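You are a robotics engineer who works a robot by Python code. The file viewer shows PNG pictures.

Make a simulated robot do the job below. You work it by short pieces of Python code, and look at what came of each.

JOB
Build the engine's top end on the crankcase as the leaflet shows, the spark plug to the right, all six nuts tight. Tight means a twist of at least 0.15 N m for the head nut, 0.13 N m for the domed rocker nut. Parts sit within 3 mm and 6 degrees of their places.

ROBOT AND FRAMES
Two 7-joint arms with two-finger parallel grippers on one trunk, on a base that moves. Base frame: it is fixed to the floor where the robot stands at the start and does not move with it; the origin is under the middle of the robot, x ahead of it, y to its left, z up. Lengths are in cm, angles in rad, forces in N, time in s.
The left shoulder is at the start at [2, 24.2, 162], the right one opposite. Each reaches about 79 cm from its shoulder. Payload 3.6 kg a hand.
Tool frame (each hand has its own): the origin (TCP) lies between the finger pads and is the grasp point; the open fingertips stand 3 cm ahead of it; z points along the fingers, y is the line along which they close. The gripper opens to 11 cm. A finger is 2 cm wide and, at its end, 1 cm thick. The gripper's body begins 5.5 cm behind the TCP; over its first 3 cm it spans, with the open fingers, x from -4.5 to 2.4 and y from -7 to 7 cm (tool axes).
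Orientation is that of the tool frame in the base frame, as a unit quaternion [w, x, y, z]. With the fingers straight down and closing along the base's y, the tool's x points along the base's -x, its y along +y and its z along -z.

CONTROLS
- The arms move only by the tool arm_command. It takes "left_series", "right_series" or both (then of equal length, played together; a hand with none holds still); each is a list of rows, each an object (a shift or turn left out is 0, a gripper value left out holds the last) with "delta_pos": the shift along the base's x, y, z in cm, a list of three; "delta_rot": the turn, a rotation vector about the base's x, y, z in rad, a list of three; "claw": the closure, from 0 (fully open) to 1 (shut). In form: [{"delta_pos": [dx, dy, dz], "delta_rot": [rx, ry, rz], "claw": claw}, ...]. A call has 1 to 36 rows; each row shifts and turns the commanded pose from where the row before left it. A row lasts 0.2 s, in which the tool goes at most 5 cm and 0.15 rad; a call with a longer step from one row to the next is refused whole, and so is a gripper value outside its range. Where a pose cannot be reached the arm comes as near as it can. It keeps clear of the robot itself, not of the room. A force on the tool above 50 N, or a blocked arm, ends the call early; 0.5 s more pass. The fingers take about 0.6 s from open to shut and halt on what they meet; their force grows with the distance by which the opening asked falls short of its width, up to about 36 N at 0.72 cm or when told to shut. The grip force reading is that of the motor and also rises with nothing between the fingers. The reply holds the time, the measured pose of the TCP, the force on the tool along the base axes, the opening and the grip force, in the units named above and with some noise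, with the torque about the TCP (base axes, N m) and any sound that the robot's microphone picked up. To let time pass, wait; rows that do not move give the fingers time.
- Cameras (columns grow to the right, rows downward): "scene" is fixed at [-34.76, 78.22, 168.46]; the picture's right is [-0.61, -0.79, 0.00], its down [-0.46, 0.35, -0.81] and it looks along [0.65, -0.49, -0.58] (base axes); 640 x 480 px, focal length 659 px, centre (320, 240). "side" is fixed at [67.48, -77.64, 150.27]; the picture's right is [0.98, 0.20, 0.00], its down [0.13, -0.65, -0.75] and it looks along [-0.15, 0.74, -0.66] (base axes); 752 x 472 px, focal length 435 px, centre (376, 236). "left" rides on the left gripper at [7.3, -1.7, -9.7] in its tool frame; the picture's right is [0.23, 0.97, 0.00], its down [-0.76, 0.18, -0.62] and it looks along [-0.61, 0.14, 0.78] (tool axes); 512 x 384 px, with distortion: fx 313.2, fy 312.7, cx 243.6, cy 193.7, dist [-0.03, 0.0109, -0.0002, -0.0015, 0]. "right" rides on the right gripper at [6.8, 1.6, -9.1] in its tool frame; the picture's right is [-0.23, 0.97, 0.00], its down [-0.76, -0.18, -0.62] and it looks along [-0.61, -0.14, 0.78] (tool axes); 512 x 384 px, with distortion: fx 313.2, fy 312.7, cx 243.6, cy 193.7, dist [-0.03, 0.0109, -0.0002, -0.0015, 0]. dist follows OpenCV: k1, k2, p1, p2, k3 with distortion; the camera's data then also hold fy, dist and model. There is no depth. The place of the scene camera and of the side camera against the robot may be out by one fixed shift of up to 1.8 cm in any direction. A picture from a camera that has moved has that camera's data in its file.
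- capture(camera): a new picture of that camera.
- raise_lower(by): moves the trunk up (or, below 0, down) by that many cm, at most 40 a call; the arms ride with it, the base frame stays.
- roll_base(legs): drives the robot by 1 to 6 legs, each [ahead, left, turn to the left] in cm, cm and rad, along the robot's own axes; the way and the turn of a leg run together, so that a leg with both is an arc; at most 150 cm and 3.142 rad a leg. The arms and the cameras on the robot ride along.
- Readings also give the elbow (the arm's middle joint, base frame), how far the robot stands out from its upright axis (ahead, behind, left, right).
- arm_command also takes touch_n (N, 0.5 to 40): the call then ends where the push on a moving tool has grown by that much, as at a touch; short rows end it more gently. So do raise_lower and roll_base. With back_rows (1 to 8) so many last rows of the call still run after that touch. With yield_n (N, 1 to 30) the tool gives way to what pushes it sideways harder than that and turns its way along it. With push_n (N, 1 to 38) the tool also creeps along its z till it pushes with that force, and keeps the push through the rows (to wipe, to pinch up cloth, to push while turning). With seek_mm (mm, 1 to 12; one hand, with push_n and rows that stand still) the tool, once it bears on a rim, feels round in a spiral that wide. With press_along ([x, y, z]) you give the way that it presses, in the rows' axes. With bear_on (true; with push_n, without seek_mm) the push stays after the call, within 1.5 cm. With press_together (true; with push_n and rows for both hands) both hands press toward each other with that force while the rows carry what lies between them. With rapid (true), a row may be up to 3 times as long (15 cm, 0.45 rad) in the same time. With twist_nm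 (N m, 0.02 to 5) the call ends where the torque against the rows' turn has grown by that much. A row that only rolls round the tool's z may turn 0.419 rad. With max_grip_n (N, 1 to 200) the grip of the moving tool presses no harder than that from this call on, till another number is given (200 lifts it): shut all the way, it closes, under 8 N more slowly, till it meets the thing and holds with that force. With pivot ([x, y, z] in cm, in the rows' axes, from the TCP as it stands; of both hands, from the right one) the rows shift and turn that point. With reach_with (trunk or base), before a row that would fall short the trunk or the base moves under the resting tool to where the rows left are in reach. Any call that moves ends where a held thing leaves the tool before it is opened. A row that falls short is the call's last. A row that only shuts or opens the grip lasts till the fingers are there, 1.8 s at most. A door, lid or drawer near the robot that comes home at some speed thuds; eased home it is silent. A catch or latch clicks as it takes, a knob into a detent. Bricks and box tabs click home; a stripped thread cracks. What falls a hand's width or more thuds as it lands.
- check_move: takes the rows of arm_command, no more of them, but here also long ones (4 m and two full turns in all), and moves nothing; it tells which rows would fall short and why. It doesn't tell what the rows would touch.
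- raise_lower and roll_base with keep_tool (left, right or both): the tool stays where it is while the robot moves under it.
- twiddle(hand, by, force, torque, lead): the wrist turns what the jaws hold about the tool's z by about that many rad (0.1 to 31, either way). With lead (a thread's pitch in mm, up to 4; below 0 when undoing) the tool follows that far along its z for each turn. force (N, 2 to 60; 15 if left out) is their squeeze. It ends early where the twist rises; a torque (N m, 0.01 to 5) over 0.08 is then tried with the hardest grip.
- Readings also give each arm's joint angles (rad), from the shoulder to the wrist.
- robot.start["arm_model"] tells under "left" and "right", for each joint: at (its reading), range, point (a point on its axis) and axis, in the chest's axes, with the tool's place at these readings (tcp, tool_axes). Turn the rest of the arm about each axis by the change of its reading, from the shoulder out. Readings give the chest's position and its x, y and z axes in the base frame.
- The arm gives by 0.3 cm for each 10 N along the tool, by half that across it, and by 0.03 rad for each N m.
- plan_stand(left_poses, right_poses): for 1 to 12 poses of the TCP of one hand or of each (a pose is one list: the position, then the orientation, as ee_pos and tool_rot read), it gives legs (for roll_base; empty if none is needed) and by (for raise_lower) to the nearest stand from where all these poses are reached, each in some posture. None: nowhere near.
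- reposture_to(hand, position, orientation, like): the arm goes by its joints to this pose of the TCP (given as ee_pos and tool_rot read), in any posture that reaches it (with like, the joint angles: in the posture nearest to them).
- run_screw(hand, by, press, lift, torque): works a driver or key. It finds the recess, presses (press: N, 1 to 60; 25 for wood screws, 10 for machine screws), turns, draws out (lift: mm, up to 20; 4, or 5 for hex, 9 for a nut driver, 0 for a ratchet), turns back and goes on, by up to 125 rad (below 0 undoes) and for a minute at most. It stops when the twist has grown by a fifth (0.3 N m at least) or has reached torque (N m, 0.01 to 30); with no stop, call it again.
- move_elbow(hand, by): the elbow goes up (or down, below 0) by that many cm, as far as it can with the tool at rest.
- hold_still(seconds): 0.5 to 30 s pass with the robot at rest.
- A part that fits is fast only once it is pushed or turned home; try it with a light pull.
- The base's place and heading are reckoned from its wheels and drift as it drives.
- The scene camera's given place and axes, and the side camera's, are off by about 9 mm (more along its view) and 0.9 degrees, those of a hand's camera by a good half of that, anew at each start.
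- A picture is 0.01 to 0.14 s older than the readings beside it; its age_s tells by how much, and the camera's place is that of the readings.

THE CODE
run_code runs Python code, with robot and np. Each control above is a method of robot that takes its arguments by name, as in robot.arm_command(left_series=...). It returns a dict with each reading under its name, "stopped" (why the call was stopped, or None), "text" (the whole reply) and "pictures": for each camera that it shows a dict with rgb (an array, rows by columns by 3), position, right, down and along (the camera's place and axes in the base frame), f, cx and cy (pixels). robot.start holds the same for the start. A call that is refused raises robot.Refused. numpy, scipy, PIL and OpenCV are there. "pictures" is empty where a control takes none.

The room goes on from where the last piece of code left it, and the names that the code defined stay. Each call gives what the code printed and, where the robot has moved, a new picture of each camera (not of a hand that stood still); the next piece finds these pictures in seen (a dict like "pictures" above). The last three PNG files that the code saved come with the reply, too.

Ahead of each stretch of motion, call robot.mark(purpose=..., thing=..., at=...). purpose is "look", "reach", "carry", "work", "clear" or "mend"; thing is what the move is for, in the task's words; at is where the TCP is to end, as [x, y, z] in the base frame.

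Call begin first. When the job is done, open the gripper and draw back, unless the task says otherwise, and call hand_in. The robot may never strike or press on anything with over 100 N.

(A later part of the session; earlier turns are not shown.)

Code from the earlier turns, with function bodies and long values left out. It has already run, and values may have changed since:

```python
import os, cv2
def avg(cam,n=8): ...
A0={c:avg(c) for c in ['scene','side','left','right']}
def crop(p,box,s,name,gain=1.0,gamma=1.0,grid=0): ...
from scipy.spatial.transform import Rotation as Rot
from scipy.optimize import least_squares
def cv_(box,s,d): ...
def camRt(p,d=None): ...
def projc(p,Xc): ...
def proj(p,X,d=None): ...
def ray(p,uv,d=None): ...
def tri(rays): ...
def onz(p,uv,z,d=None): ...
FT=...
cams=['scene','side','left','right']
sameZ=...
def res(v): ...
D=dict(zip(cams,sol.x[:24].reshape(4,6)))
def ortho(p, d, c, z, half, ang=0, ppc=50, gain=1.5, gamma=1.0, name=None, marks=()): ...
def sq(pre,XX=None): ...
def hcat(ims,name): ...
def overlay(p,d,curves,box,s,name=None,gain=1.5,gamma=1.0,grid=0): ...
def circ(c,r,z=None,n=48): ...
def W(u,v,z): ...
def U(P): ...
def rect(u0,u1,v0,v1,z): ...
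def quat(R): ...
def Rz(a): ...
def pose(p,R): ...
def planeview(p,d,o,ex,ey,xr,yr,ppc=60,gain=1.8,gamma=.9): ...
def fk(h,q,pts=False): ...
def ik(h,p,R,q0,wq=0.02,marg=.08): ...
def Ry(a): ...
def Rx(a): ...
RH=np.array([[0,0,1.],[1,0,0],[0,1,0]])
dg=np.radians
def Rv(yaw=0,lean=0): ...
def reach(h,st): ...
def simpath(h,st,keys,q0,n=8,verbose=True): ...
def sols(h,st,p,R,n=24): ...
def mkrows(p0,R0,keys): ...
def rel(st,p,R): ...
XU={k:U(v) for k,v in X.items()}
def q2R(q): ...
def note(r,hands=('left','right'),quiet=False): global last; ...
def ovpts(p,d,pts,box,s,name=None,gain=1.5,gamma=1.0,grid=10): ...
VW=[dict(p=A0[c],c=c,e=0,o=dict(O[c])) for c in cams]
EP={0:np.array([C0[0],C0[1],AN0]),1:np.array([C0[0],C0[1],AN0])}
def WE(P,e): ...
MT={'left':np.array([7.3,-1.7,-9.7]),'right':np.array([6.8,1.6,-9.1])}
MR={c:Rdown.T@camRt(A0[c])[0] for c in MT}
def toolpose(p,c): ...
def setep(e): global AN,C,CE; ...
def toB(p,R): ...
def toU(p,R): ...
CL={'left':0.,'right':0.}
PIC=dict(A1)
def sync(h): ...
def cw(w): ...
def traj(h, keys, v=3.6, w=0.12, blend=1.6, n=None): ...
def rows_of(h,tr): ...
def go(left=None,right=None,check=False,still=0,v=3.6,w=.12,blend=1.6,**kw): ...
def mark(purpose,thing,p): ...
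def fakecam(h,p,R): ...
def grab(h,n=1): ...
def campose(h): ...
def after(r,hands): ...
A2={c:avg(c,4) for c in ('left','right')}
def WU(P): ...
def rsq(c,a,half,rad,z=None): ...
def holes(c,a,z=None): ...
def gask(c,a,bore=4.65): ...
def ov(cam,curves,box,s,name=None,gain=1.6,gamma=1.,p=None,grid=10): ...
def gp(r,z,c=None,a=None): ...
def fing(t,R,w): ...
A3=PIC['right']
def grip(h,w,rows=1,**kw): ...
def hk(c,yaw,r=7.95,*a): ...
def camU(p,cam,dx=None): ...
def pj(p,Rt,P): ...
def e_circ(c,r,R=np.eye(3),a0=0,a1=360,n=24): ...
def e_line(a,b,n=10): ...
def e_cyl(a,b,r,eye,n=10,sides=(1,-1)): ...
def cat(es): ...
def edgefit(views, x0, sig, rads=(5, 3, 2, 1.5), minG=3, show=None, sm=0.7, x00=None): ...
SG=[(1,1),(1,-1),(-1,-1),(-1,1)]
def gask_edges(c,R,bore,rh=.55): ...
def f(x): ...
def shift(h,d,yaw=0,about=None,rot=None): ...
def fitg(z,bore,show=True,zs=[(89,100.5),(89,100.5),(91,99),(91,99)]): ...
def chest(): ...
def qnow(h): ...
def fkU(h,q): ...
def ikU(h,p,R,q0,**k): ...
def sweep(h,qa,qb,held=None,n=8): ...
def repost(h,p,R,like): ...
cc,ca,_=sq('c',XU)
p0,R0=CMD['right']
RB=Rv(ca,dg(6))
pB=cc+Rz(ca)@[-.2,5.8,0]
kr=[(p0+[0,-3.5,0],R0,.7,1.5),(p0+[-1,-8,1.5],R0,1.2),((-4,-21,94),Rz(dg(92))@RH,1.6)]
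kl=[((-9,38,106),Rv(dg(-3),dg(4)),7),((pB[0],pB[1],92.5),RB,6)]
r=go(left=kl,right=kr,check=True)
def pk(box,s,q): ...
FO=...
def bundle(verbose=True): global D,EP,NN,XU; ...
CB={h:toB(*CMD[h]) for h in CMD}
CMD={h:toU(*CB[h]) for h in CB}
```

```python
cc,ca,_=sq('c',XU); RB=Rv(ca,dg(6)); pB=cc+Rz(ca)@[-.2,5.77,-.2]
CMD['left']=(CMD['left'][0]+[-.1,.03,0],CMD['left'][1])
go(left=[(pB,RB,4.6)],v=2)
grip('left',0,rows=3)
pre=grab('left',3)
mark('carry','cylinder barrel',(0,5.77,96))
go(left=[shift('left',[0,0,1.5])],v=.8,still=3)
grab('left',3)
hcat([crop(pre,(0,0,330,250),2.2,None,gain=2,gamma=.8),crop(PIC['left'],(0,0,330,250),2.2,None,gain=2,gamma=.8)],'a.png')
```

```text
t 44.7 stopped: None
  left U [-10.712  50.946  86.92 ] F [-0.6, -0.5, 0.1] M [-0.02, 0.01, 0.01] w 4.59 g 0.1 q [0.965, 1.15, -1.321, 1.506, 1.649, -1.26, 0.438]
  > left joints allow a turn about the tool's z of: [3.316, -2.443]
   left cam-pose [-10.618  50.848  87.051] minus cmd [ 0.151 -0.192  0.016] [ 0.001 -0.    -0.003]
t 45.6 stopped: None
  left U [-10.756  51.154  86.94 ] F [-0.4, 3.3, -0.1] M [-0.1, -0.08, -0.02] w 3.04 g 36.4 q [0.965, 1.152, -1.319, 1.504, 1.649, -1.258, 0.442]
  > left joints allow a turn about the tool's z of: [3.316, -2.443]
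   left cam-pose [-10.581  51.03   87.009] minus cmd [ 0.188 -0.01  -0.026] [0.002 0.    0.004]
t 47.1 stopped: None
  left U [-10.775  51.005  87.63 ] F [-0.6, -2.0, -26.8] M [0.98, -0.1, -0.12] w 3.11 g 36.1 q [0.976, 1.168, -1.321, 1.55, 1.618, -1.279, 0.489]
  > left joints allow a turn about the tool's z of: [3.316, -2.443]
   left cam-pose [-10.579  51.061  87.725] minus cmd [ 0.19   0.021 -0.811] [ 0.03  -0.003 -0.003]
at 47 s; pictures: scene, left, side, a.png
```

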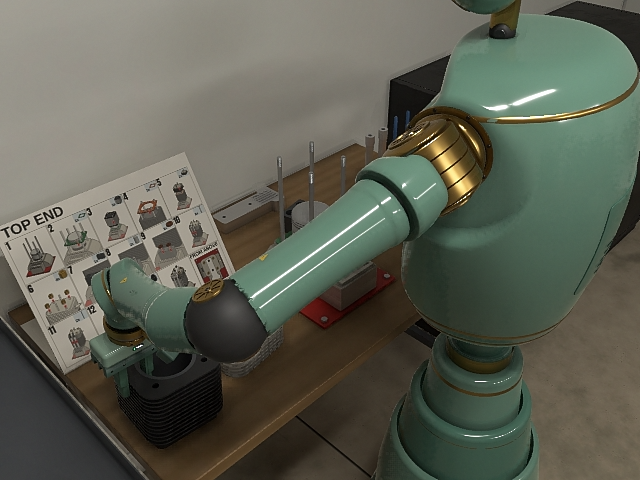

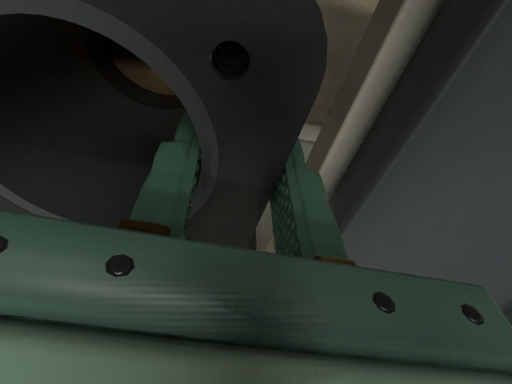

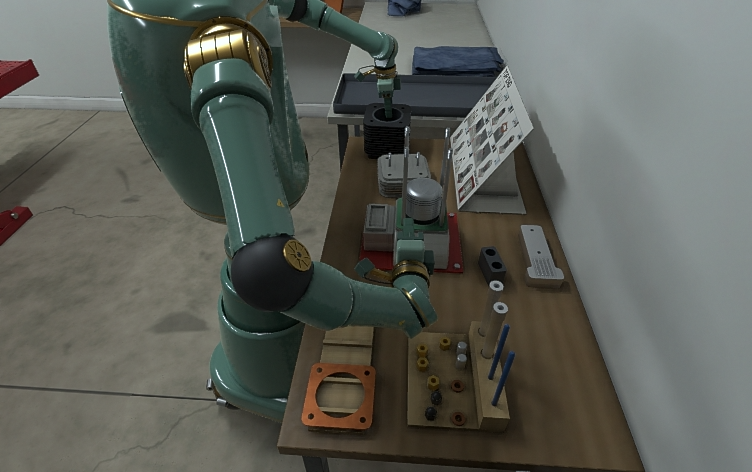

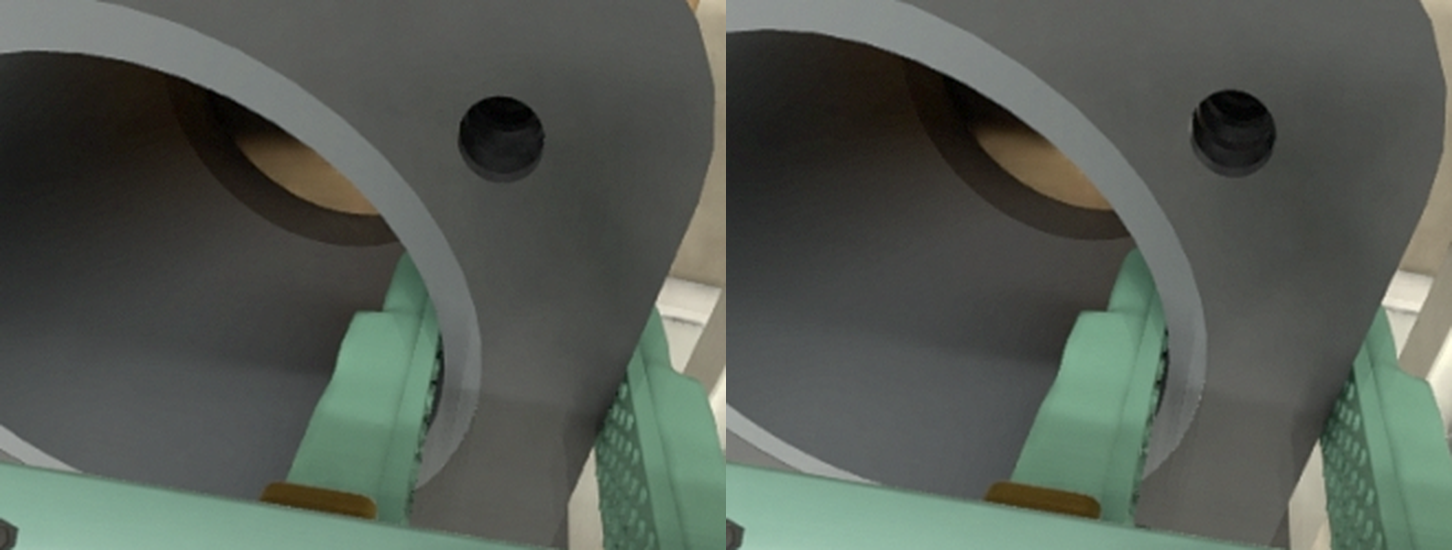

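```python
mark('mend','cylinder barrel',cc+[0,0,-.8])
go(left=[shift('left',[0,0,-1.4])],v=.7)
grip('left',4.6)
p0,R0=CMD['left']; RC=Rv(ca,0)
go(left=[(p0+[0,0,4.9],R0,4.6,2.5),(cc+[0,0,4.8],RC,5.0,2.5),(cc+[0,0,-.8],RC,5.0,2)],blend=1.0)
p=grab('left',4)
def barrel_top(c,R,rb=4.4,rl=5.05):
    return [e_circ(c,rb,R,n=60),e_circ(c,rl,R,n=60)]+[e_circ(c+R@[4.6*a,4.6*b,0],.56,R,n=16) for a,b in SG]
ov('left',[rsq(cc,ca,7.3,2.6),circ(cc,4.4),circ(cc,5.05)]+[circ(h,.57) for h in holes(cc,ca)],(0,0,512,280),2.8,'a.png',gain=2,gamma=.8);
```

```text
t 48.3 stopped: None
  left U [-10.782  51.49   87.2  ] F [-2.7, 6.5, -7.5] M [-0.16, 0.1, -0.16] w 3.05 g 35.5 q [0.96, 1.157, -1.309, 1.496, 1.663, -1.258, 0.414]
  > left joints allow a turn about the tool's z of: [3.316, -2.443]
   left cam-pose [-10.675  51.466  87.173] minus cmd [0.094 0.426 0.038] [-0.005 -0.002 -0.006]
t 49.9 stopped: None
  left U [-10.811  51.423  87.26 ] F [0.7, 1.1, -0.8] M [0.01, 0.0, -0.03] w 4.58 g 0.1 q [0.96, 1.159, -1.309, 1.499, 1.665, -1.258, 0.414]
  > left joints allow a turn about the tool's z of: [3.316, -2.443]
   left cam-pose [-10.82   51.39   87.168] minus cmd [-0.051  0.35   0.033] [-0.003 -0.002 -0.008]
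t 52.0 stopped: None
  left U [-10.851  45.256  87.35 ] F [-2.8, -0.3, 16.6] M [-0.69, 0.03, 0.01] w 4.97 g 0.2 q [0.984, 1.084, -1.337, 1.607, 1.674, -1.442, 0.665]
  > left joints allow a turn about the tool's z of: [3.665, -2.269]
   left cam-pose [-10.837  45.287  87.253] minus cmd [-0.158  0.02   0.818] [-0.016 -0.004 -0.004]
at 52 s; pictures: scene, left, side, a.png
```

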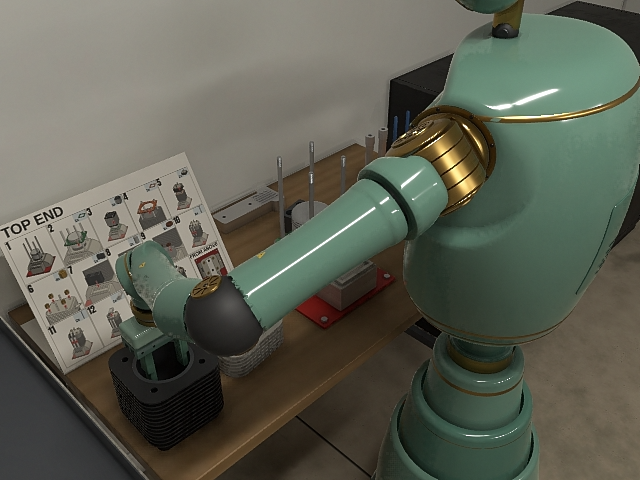

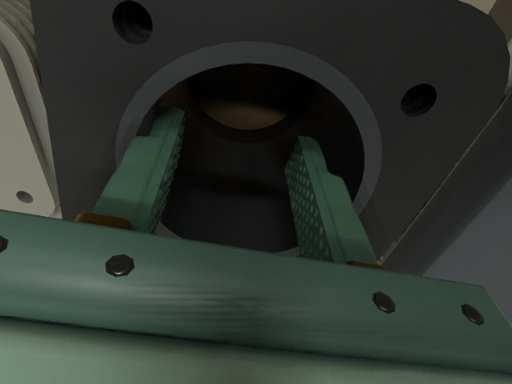

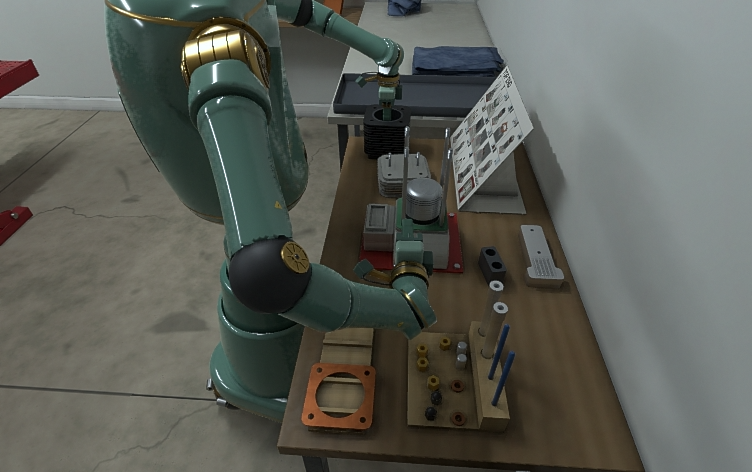

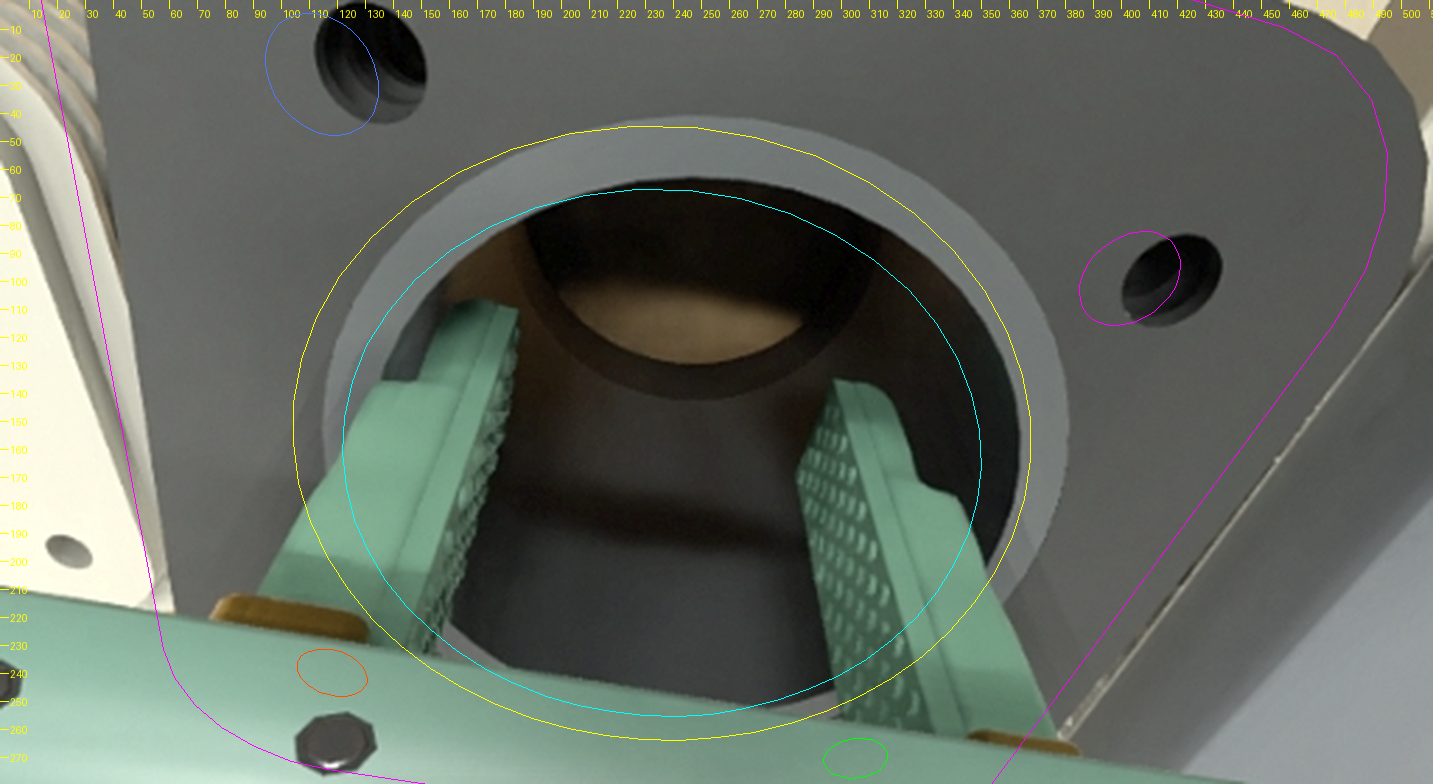

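```python
def fit_bar_top(p,c0,a0,z,show=True,sz=.05):
    def f(x):
        Rt=camU(p,'left',x[:6]); c=x[6:9]; R=Rot.from_rotvec(x[9:12]).as_matrix()
        es=[e_circ(c,4.4,R,110,250,n=30),e_circ(c,x[12],R,100,260,n=30)]+[e_circ(c+R@[-4.6,4.6*b,0],.56,R,n=16) for b in (1,-1)]
        es+=[e_line(c+R@[-4,7.3,0],c+R@[2,7.3,0]),e_line(c+R@[-4,-7.3,0],c+R@[2,-7.3,0])]
        return (Rt,)+cat(es)
    x,sd=edgefit([(p,f)],[0]*6+[c0[0],c0[1],z,0,0,a0,5.05],[1e-3]*3+[1e-4]*3+[.5,.5,sz,.02,.02,.03,.05],rads=(6,4,2,1.5),minG=1.5,show=[((0,0,512,280),2.8)] if show else None)
    return x[6:],sd[6:]
x,sd=fit_bar_top(p,cc+[-.1,.5,0],ca,87.2,sz=.2); print(x,sd,campose('left')[0])
```

```text
fit: n 93 med|r| 0.29 px
[-10.918  45.683  87.403   0.005  -0.022  -0.03    5.02 ] [0.004 0.004 0.011 0.001 0.004 0.002 0.004] [-10.837  45.287  87.253]
at 52 s; pictures: a.png
```

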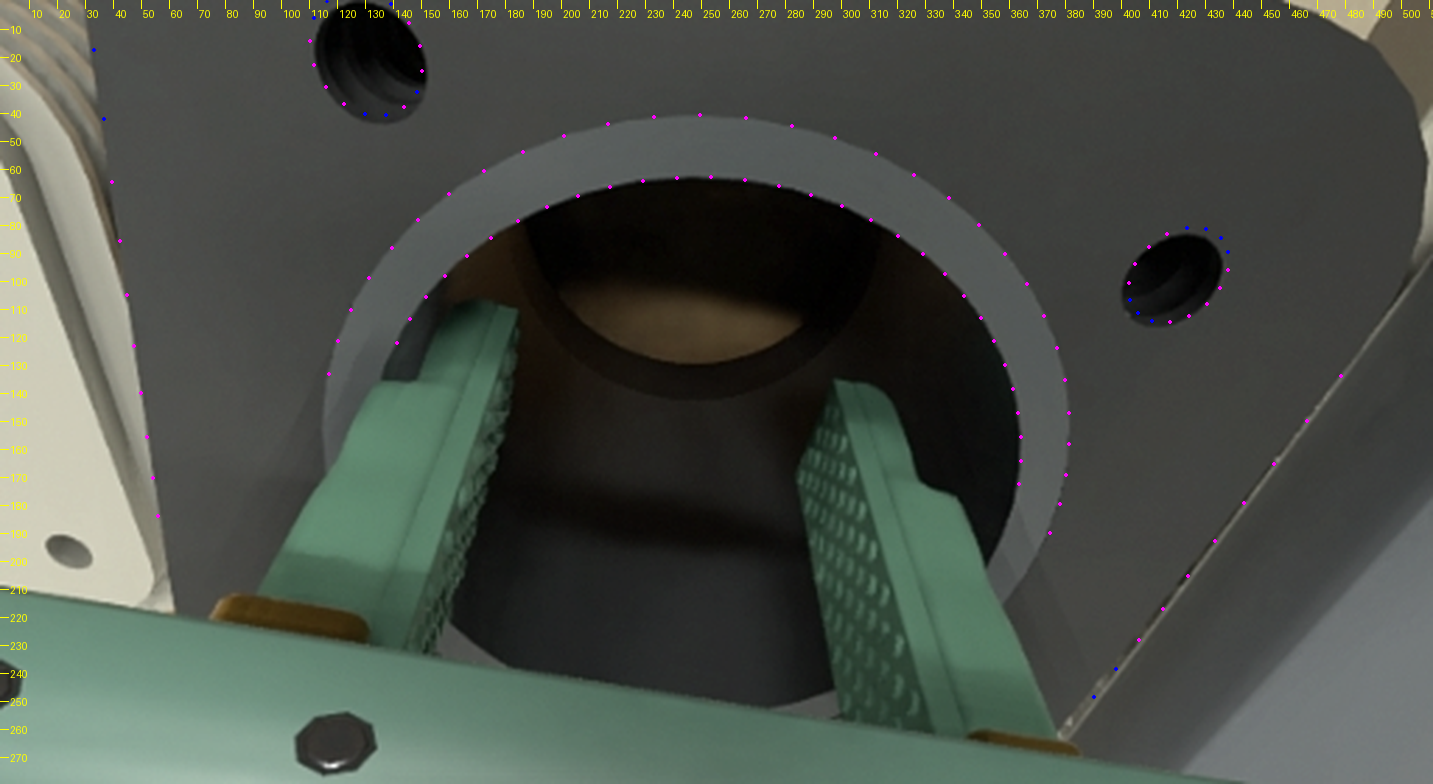

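```python
cc=np.array([-10.85,45.68,87.2]); ca=-.028; RC=Rv(ca,0)
go(left=[shift('left',[0,.1,1.0])+(4.6,1.0),(cc+[0,0,.1],RC,4.6,1.0),(cc+[0,0,-.8],RC,4.6,.8)],blend=.8)
r=robot.arm_command(left_series=[dict(delta_pos=[0,0,0],claw=cw(5.6)),dict(delta_pos=[0,0,0],claw=cw(6.4)),dict(delta_pos=[0,0,0],claw=cw(8.0)),dict(delta_pos=[0,0,0]),dict(delta_pos=[0,0,0])]); CL['left']=cw(8.0); after(r,['left'])
pre=grab('left',4); x,sd=fit_bar_top(pre,cc,ca,87.2,sz=.2); print(x,campose('left')[0])
```

```text
t 53.6 stopped: None
  left U [-11.092  45.731  86.63 ] F [-0.4, 0.5, 0.0] M [0.02, -0.05, 0.0] w 4.66 g 0.1 q [0.974, 1.082, -1.339, 1.595, 1.651, -1.429, 0.651]
  > left joints allow a turn about the tool's z of: [3.665, -2.269]
   left cam-pose [-10.945  45.729  86.47 ] minus cmd [-0.095  0.049  0.07 ] [-0.004 -0.001 -0.001]
t 64.6 stopped: None
  left U [-10.9    45.737  86.5  ] F [-0.8, -0.7, 0.5] M [-0.02, 0.0, 0.0] w 5.63 g 0.1 q [0.974, 1.08, -1.34, 1.595, 1.653, -1.431, 0.654]
  > left joints allow a turn about the tool's z of: [3.665, -2.269]
   left cam-pose [-11.02   45.676  86.445] minus cmd [-0.17  -0.004  0.045] [-0.005 -0.     0.003]
fit: n 89 med|r| 0.16 px
[-10.967  45.643  87.253   0.     -0.006  -0.03    5.016] [-11.02   45.676  86.445]
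at 65 s; pictures: scene, left, side, a.png
```

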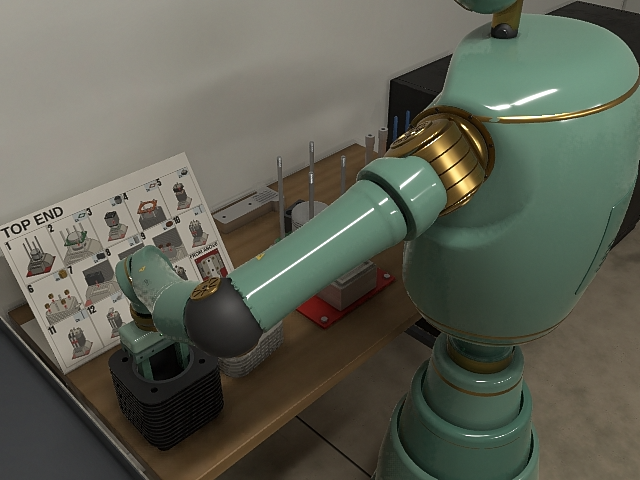

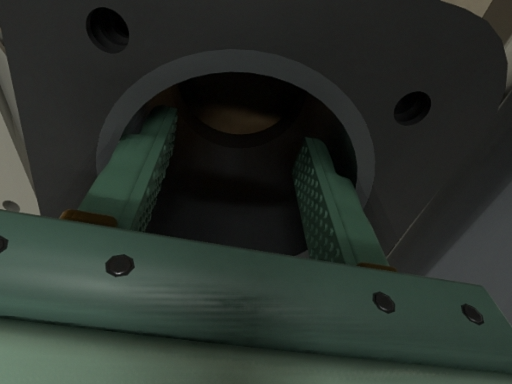

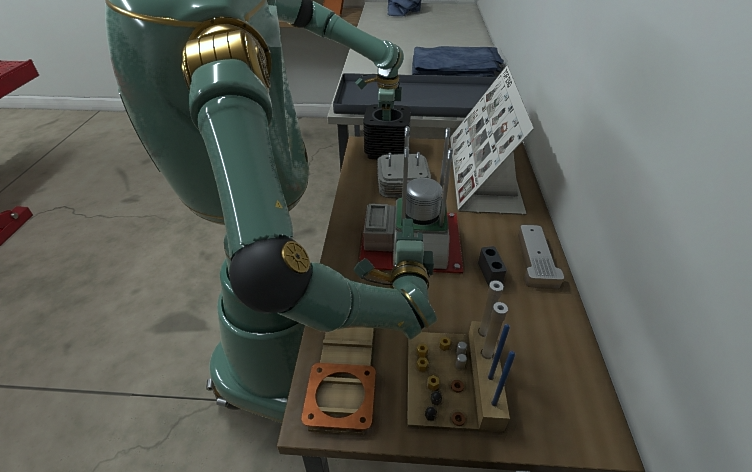

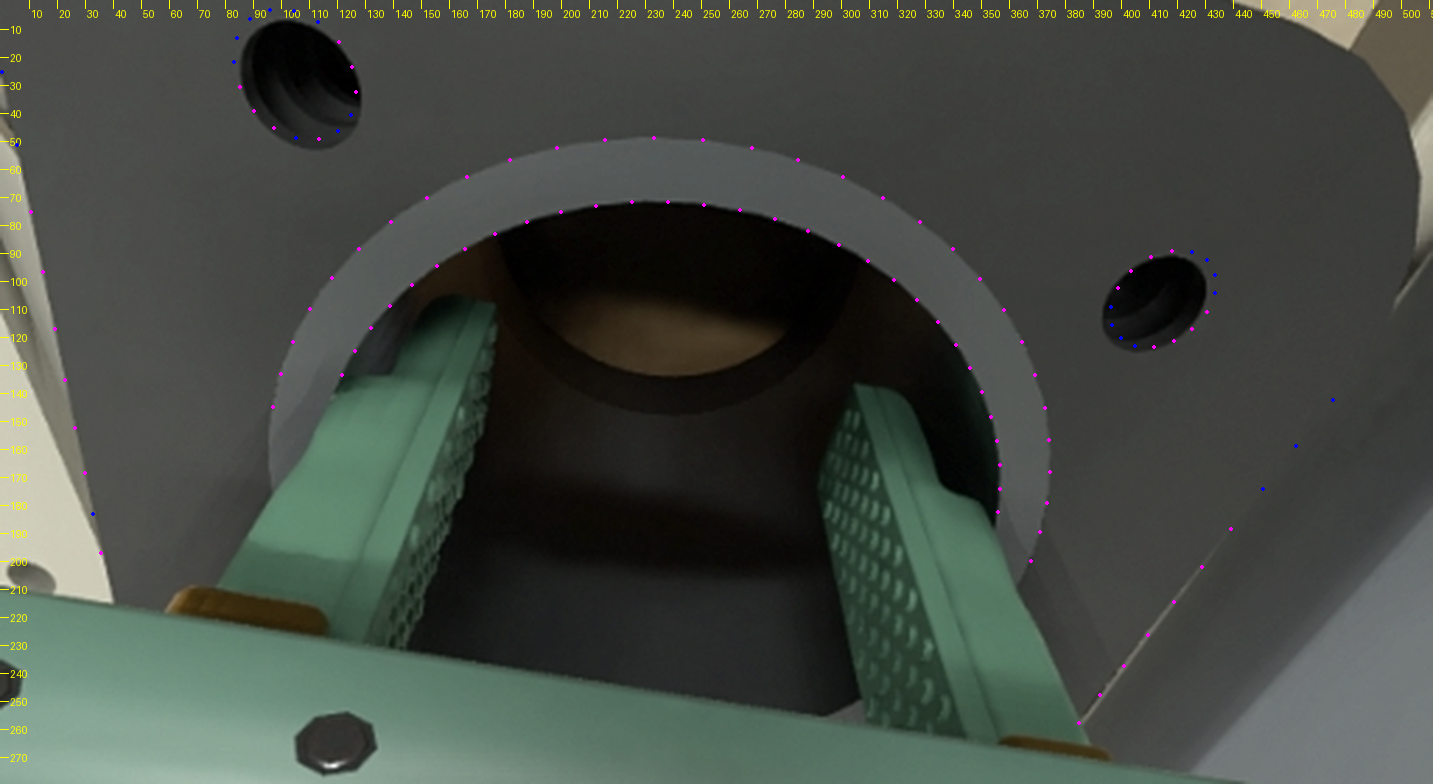

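```python
mark('carry','cylinder barrel',(0,0,95.4))
go(left=[shift('left',[0,0,1.5])],v=.6,still=3)
p=grab('left',4); x,sd=fit_bar_top(p,cc,ca,campose('left')[0][2]+.7,sz=.3); print(x,campose('left')[0],x[:3]-campose('left')[0])
```

```text
t 67.0 stopped: None
  left U [-10.853  45.862  87.   ] F [0.9, 0.3, -29.9] M [0.03, -0.12, 0.01] w 5.69 g 0.2 q [0.981, 1.093, -1.335, 1.614, 1.658, -1.442, 0.663]
  > left joints allow a turn about the tool's z of: [3.665, -2.269]
   left cam-pose [-10.933  45.781  86.967] minus cmd [-0.083  0.101 -0.933] [-0.004 -0.003  0.001]
fit: n 90 med|r| 0.14 px
[-10.911  45.75   87.635   0.001   0.052  -0.035   5.016] [-10.937  45.783  86.972] [ 0.026 -0.033  0.663]
at 68 s; pictures: scene, left, side, a.png
```

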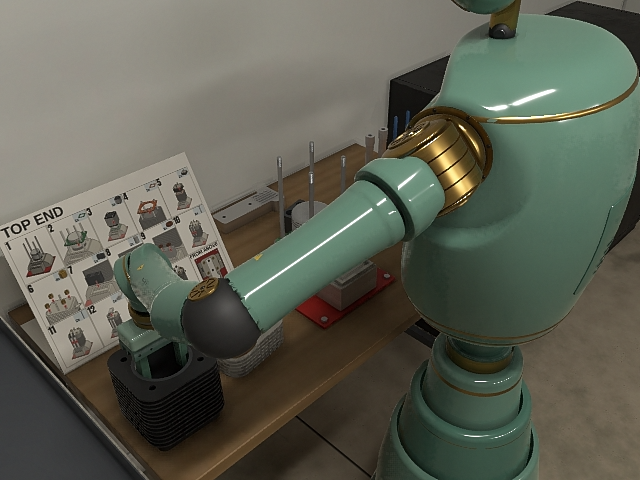

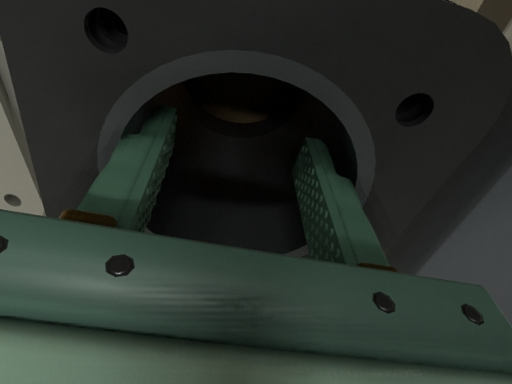

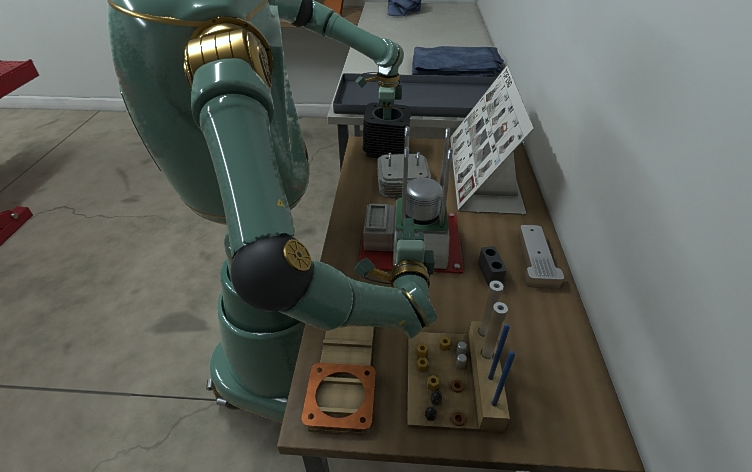

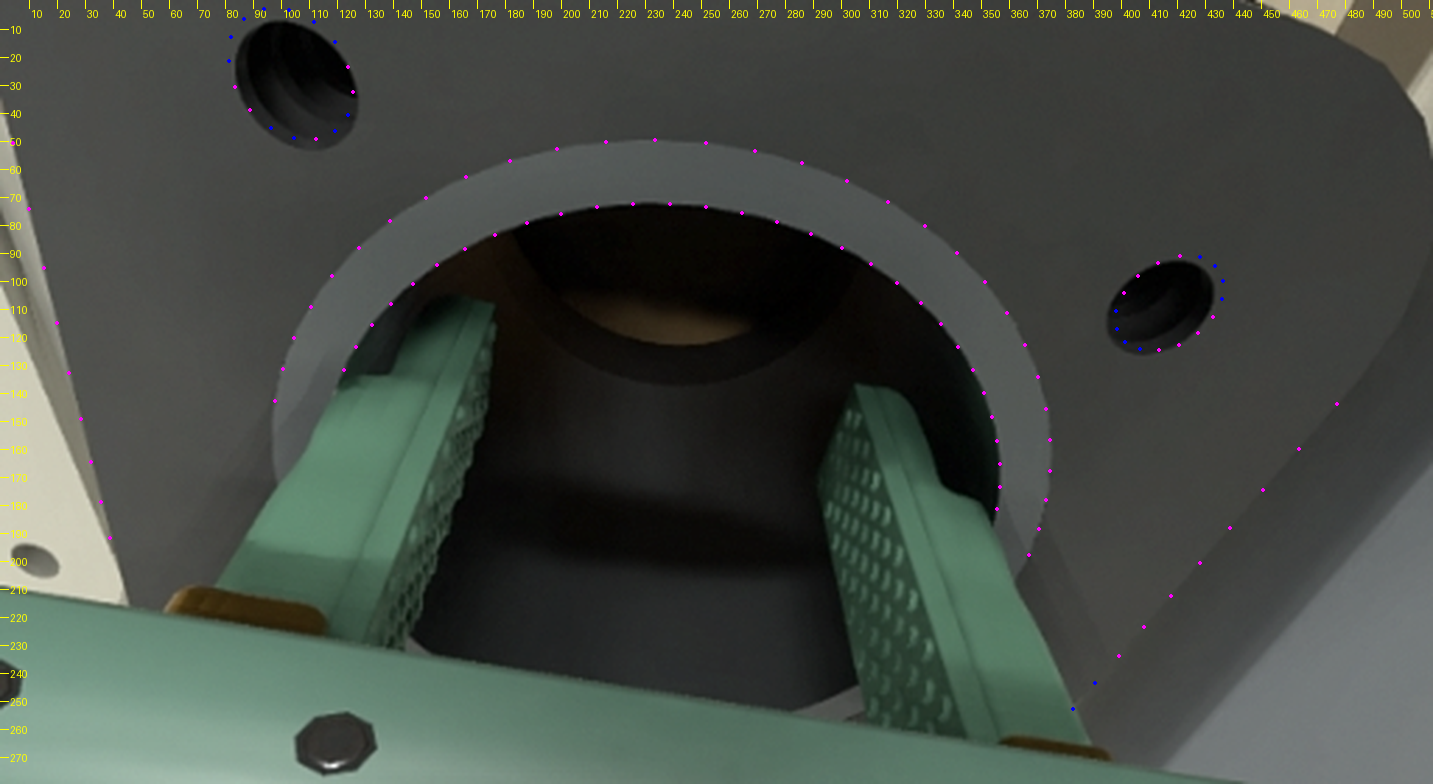

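```python
r=robot.hold_still(seconds=2); after(r,['left'])
p=grab('left',4); x,sd=fit_bar_top(p,cc,ca,campose('left')[0][2]+.6,sz=.3); print(x,campose('left')[0],x[:3]-campose('left')[0])
grab('scene',4); crop(PIC['scene'],(90,310,240,460),6,'b.png',gain=2.2,gamma=.7)
```

```text
t 71.5 stopped: None
  left U [-10.863  45.863  87.   ] F [0.2, -0.4, -29.1] M [0.08, -0.25, 0.02] w 5.69 g 0.0 q [0.979, 1.094, -1.335, 1.616, 1.655, -1.436, 0.661]
   left cam-pose [-10.833  45.843  87.002] minus cmd [ 0.017  0.163 -0.898] [-0.004 -0.006  0.001]
fit: n 92 med|r| 0.12 px
[-10.822  45.811  87.652   0.001   0.053  -0.032   5.016] [-10.842  45.845  87.002] [ 0.021 -0.033  0.65 ]
at 73 s; pictures: scene, side, a.png, b.png
```

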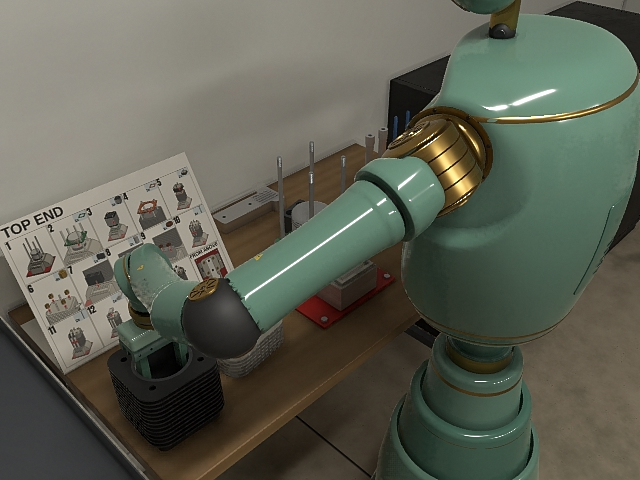

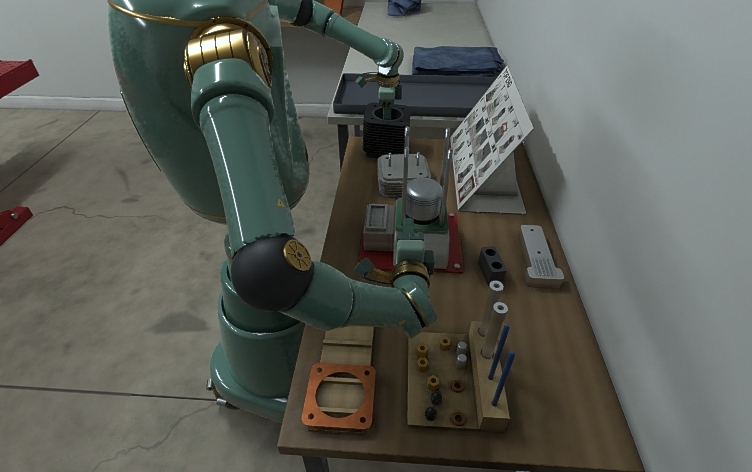

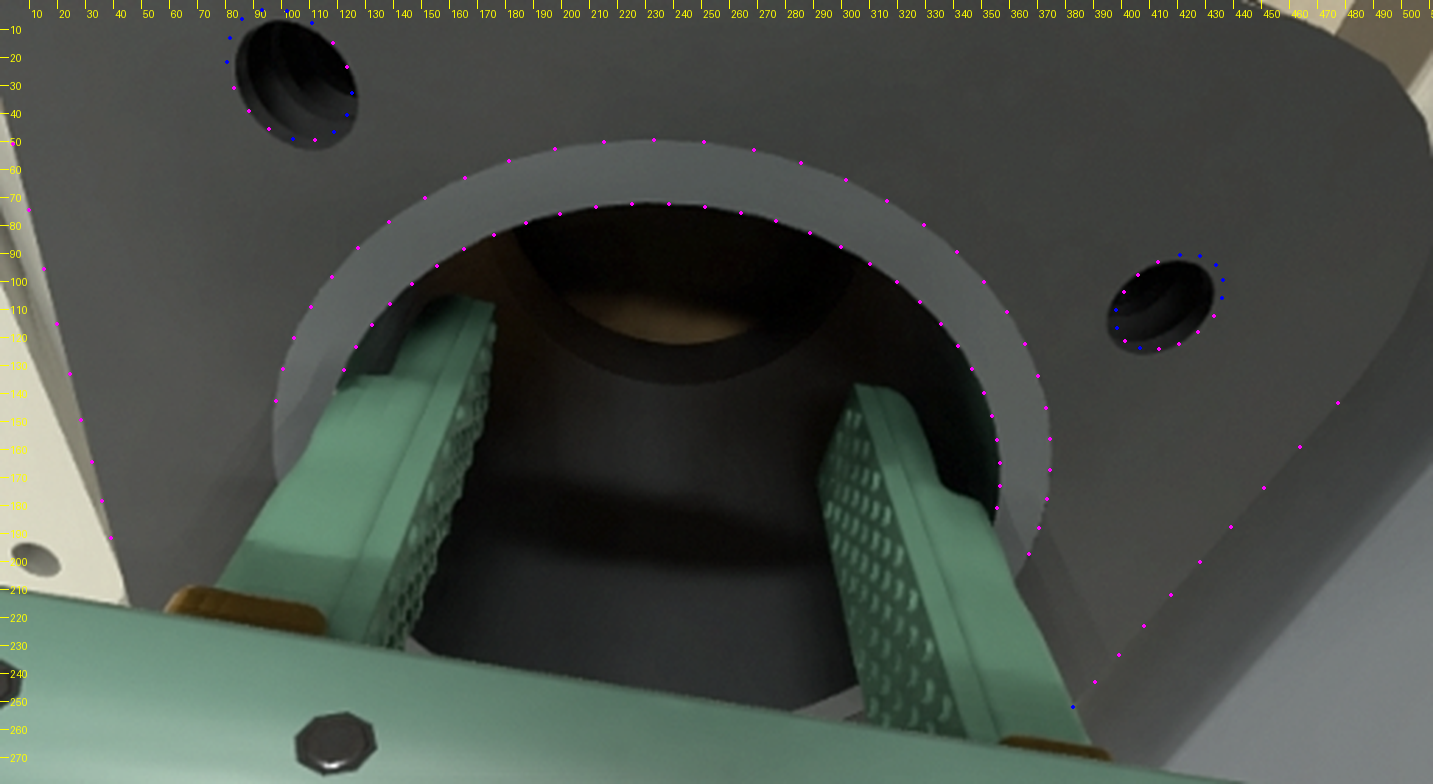

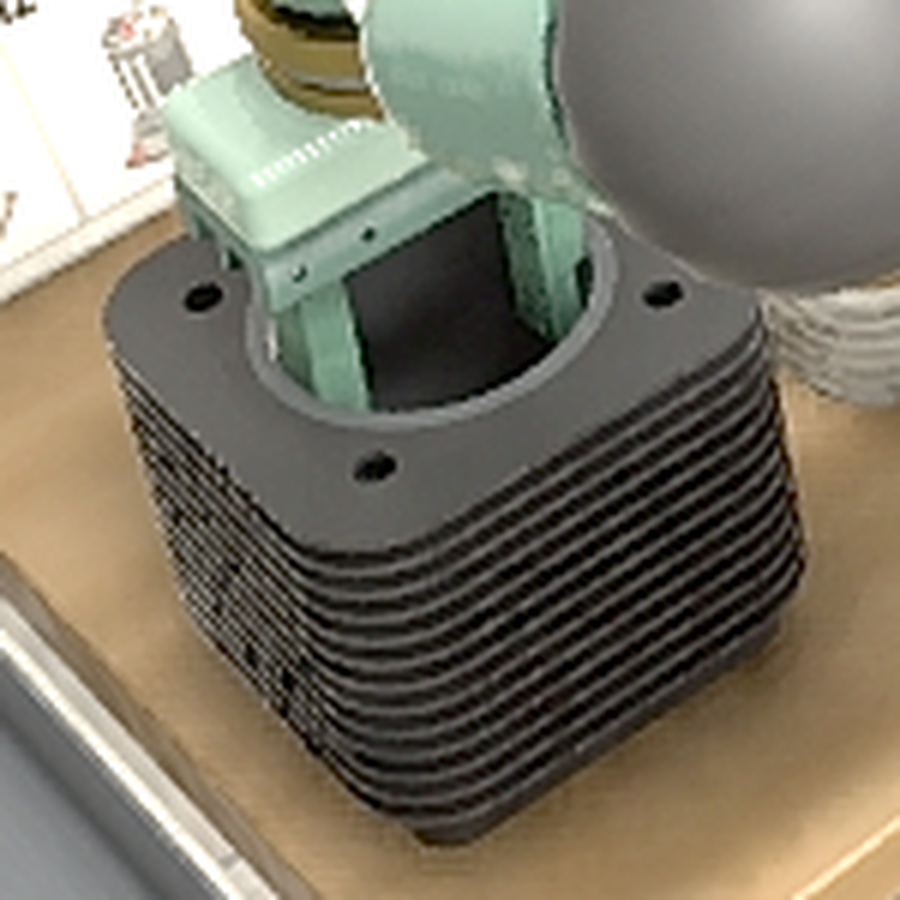

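```python
mark('mend','cylinder barrel',cc+[0,0,.27])
go(left=[shift('left',[-.15,0,-1.35])],v=.6)
grip('left',5.0)
p=grab('left',4); x,sd=fit_bar_top(p,cc,ca,87.2,sz=.3); d=x[:3]-campose('left')[0]; print(x,campose('left')[0],d)
```

```text
t 74.7 stopped: None
  left U [-11.156  45.861  86.68 ] F [-5.7, -1.3, -5.3] M [-0.04, -0.26, 0.01] w 5.71 g 0.0 q [0.965, 1.093, -1.332, 1.606, 1.642, -1.417, 0.648]
  > left joints allow a turn about the tool's z of: [3.665, -2.269]
   left cam-pose [-11.03   45.786  86.595] minus cmd [-0.03   0.106  0.045] [-0.005 -0.014  0.001]
t 75.6 stopped: None
  left U [-10.932  45.721  86.67 ] F [-0.1, 0.7, -0.3] M [-0.02, -0.04, 0.01] w 5.0 g 0.0 q [0.97, 1.089, -1.335, 1.606, 1.644, -1.428, 0.658]
  > left joints allow a turn about the tool's z of: [3.665, -2.269]
   left cam-pose [-11.006  45.663  86.652] minus cmd [-0.006 -0.017  0.102] [ 0.001 -0.008  0.001]
fit: n 90 med|r| 0.11 px
[-11.198  45.694  87.268   0.001   0.001  -0.033   5.013] [-11.006  45.663  86.652] [-0.191  0.03   0.616]
at 76 s; pictures: scene, left, side, a.png
```

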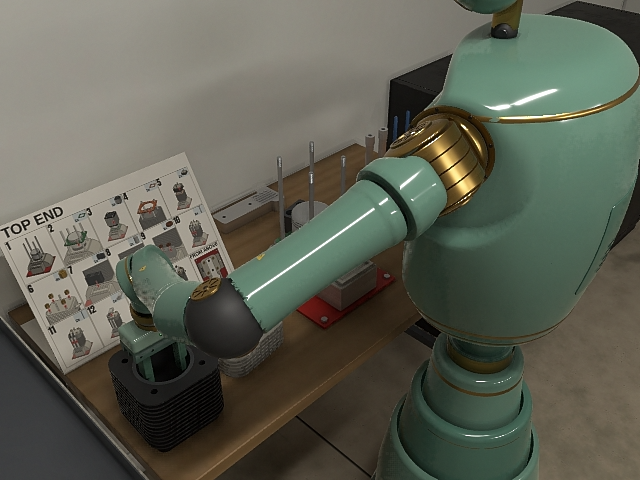

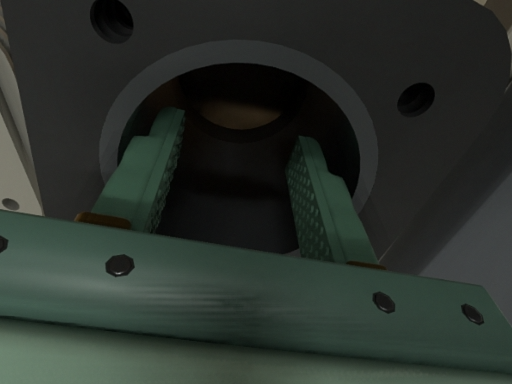

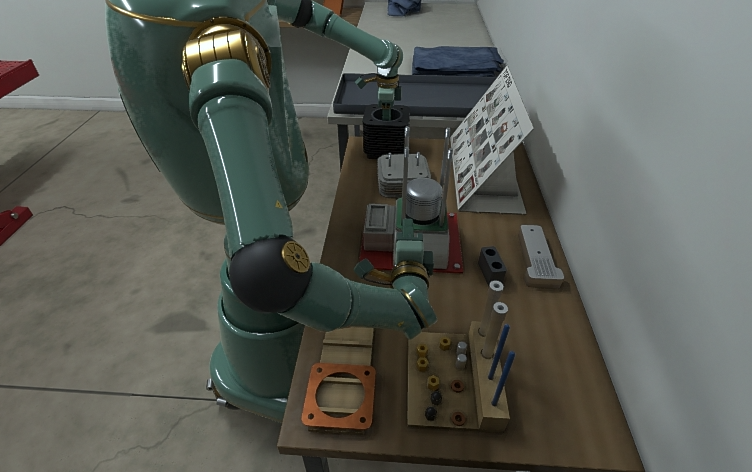

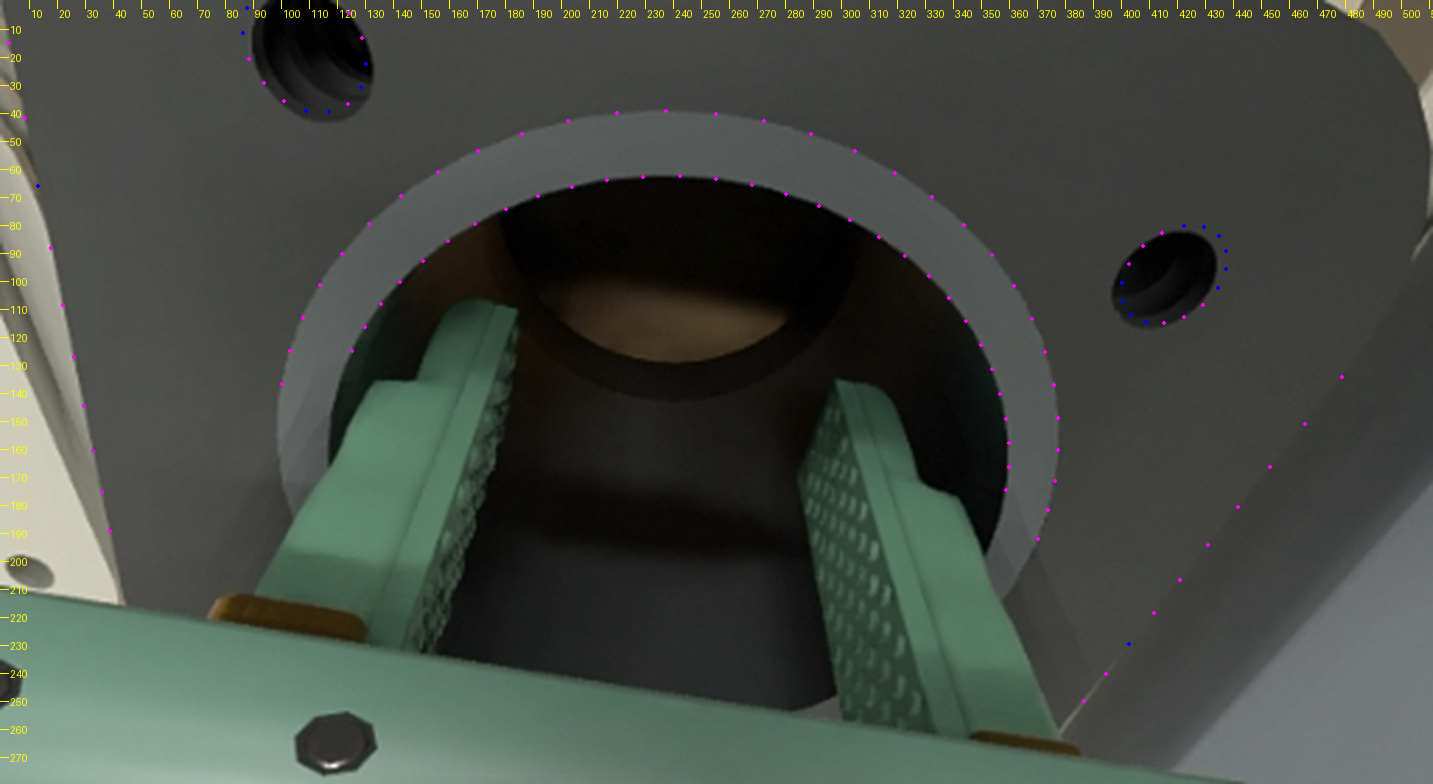

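```python
go(left=[shift('left',[-.19,.03,.87],rot=[0,.005,-.005])],v=.6,blend=1)
p=grab('left',4); x,sd=fit_bar_top(p,cc+[-.3,0,0],ca,87.2,sz=.3,show=False); d=x[:3]-campose('left')[0]; print(x,campose('left')[0],d)
```

```text
t 76.6 stopped: None
  left U [-11.342  45.825  87.5  ] F [-0.1, -0.3, 0.0] M [0.03, -0.02, -0.01] w 5.0 g 0.1 q [0.983, 1.105, -1.332, 1.627, 1.67, -1.454, 0.658]
  > left joints allow a turn about the tool's z of: [3.665, -2.269]
   left cam-pose [-11.21   45.775  87.59 ] minus cmd [-0.02   0.065  0.17 ] [-0.004 -0.004 -0.003]
fit: n 92 med|r| 0.11 px
[-11.101  45.841  87.388   0.     -0.     -0.034   5.016] [-11.21   45.775  87.59 ] [ 0.108  0.065 -0.202]
at 77 s; pictures: scene, left, side
```

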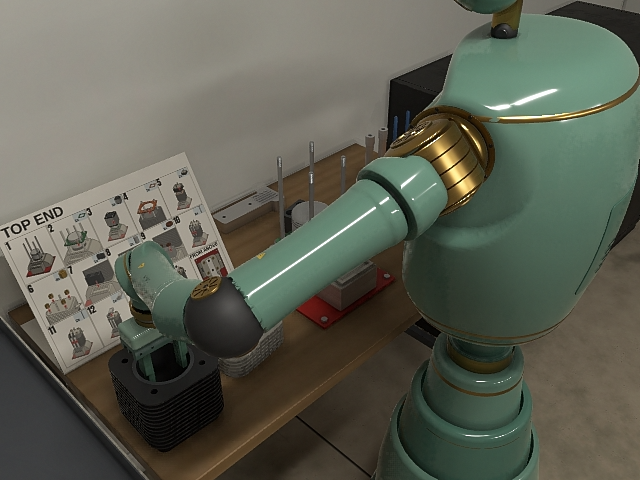

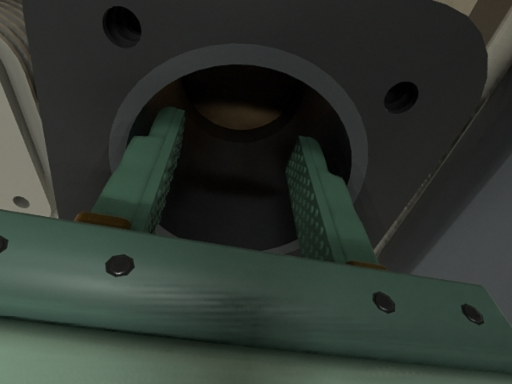

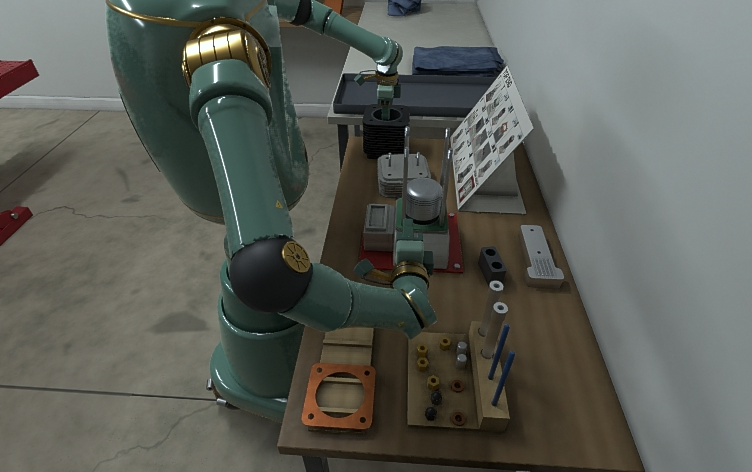

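```python
go(left=[shift('left',[.12,.05,0])],v=.3,blend=.5)
p=grab('left',4); x,sd=fit_bar_top(p,cc+[-.3,0,0],ca,87.2,sz=.3,show=False); d=x[:3]-campose('left')[0]; print(x,d)
if abs(d[0]+.01)<.05:
    grip('left',9.0)
    p=grab('left',4); x,sd=fit_bar_top(p,cc+[-.3,0,0],ca,87.2,sz=.3); d=x[:3]-campose('left')[0]; print(x,d)
```

```text
t 77.1 stopped: None
  left U [-11.325  45.802  87.36 ] F [0.0, 0.2, 0.5] M [-0.03, 0.01, -0.01] w 5.0 g 0.1 q [0.983, 1.101, -1.332, 1.62, 1.672, -1.454, 0.654]
  > left joints allow a turn about the tool's z of: [3.665, -2.269]
   left cam-pose [-11.236  45.891  87.419] minus cmd [-0.166  0.131 -0.001] [-0.004 -0.004 -0.002]
fit: n 93 med|r| 0.14 px
[-11.232  45.857  87.284   0.      0.003  -0.034   5.018] [ 0.004 -0.034 -0.135]
t 82.3 stopped: None
  left U [-11.284  45.807  87.41 ] F [0.2, -0.4, -0.1] M [0.02, -0.02, -0.01] w 6.73 g 0.1 q [0.984, 1.101, -1.332, 1.618, 1.674, -1.456, 0.654]
  > left joints allow a turn about the tool's z of: [3.665, -2.269]
   left cam-pose [-11.196  45.898  87.469] minus cmd [-0.126  0.138  0.049] [-0.004 -0.004 -0.002]
fit: n 92 med|r| 0.12 px
[-11.232  45.859  87.288   0.001  -0.001  -0.034   5.018] [-0.037 -0.039 -0.182]
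at 83 s; pictures: scene, left, side, a.png
```

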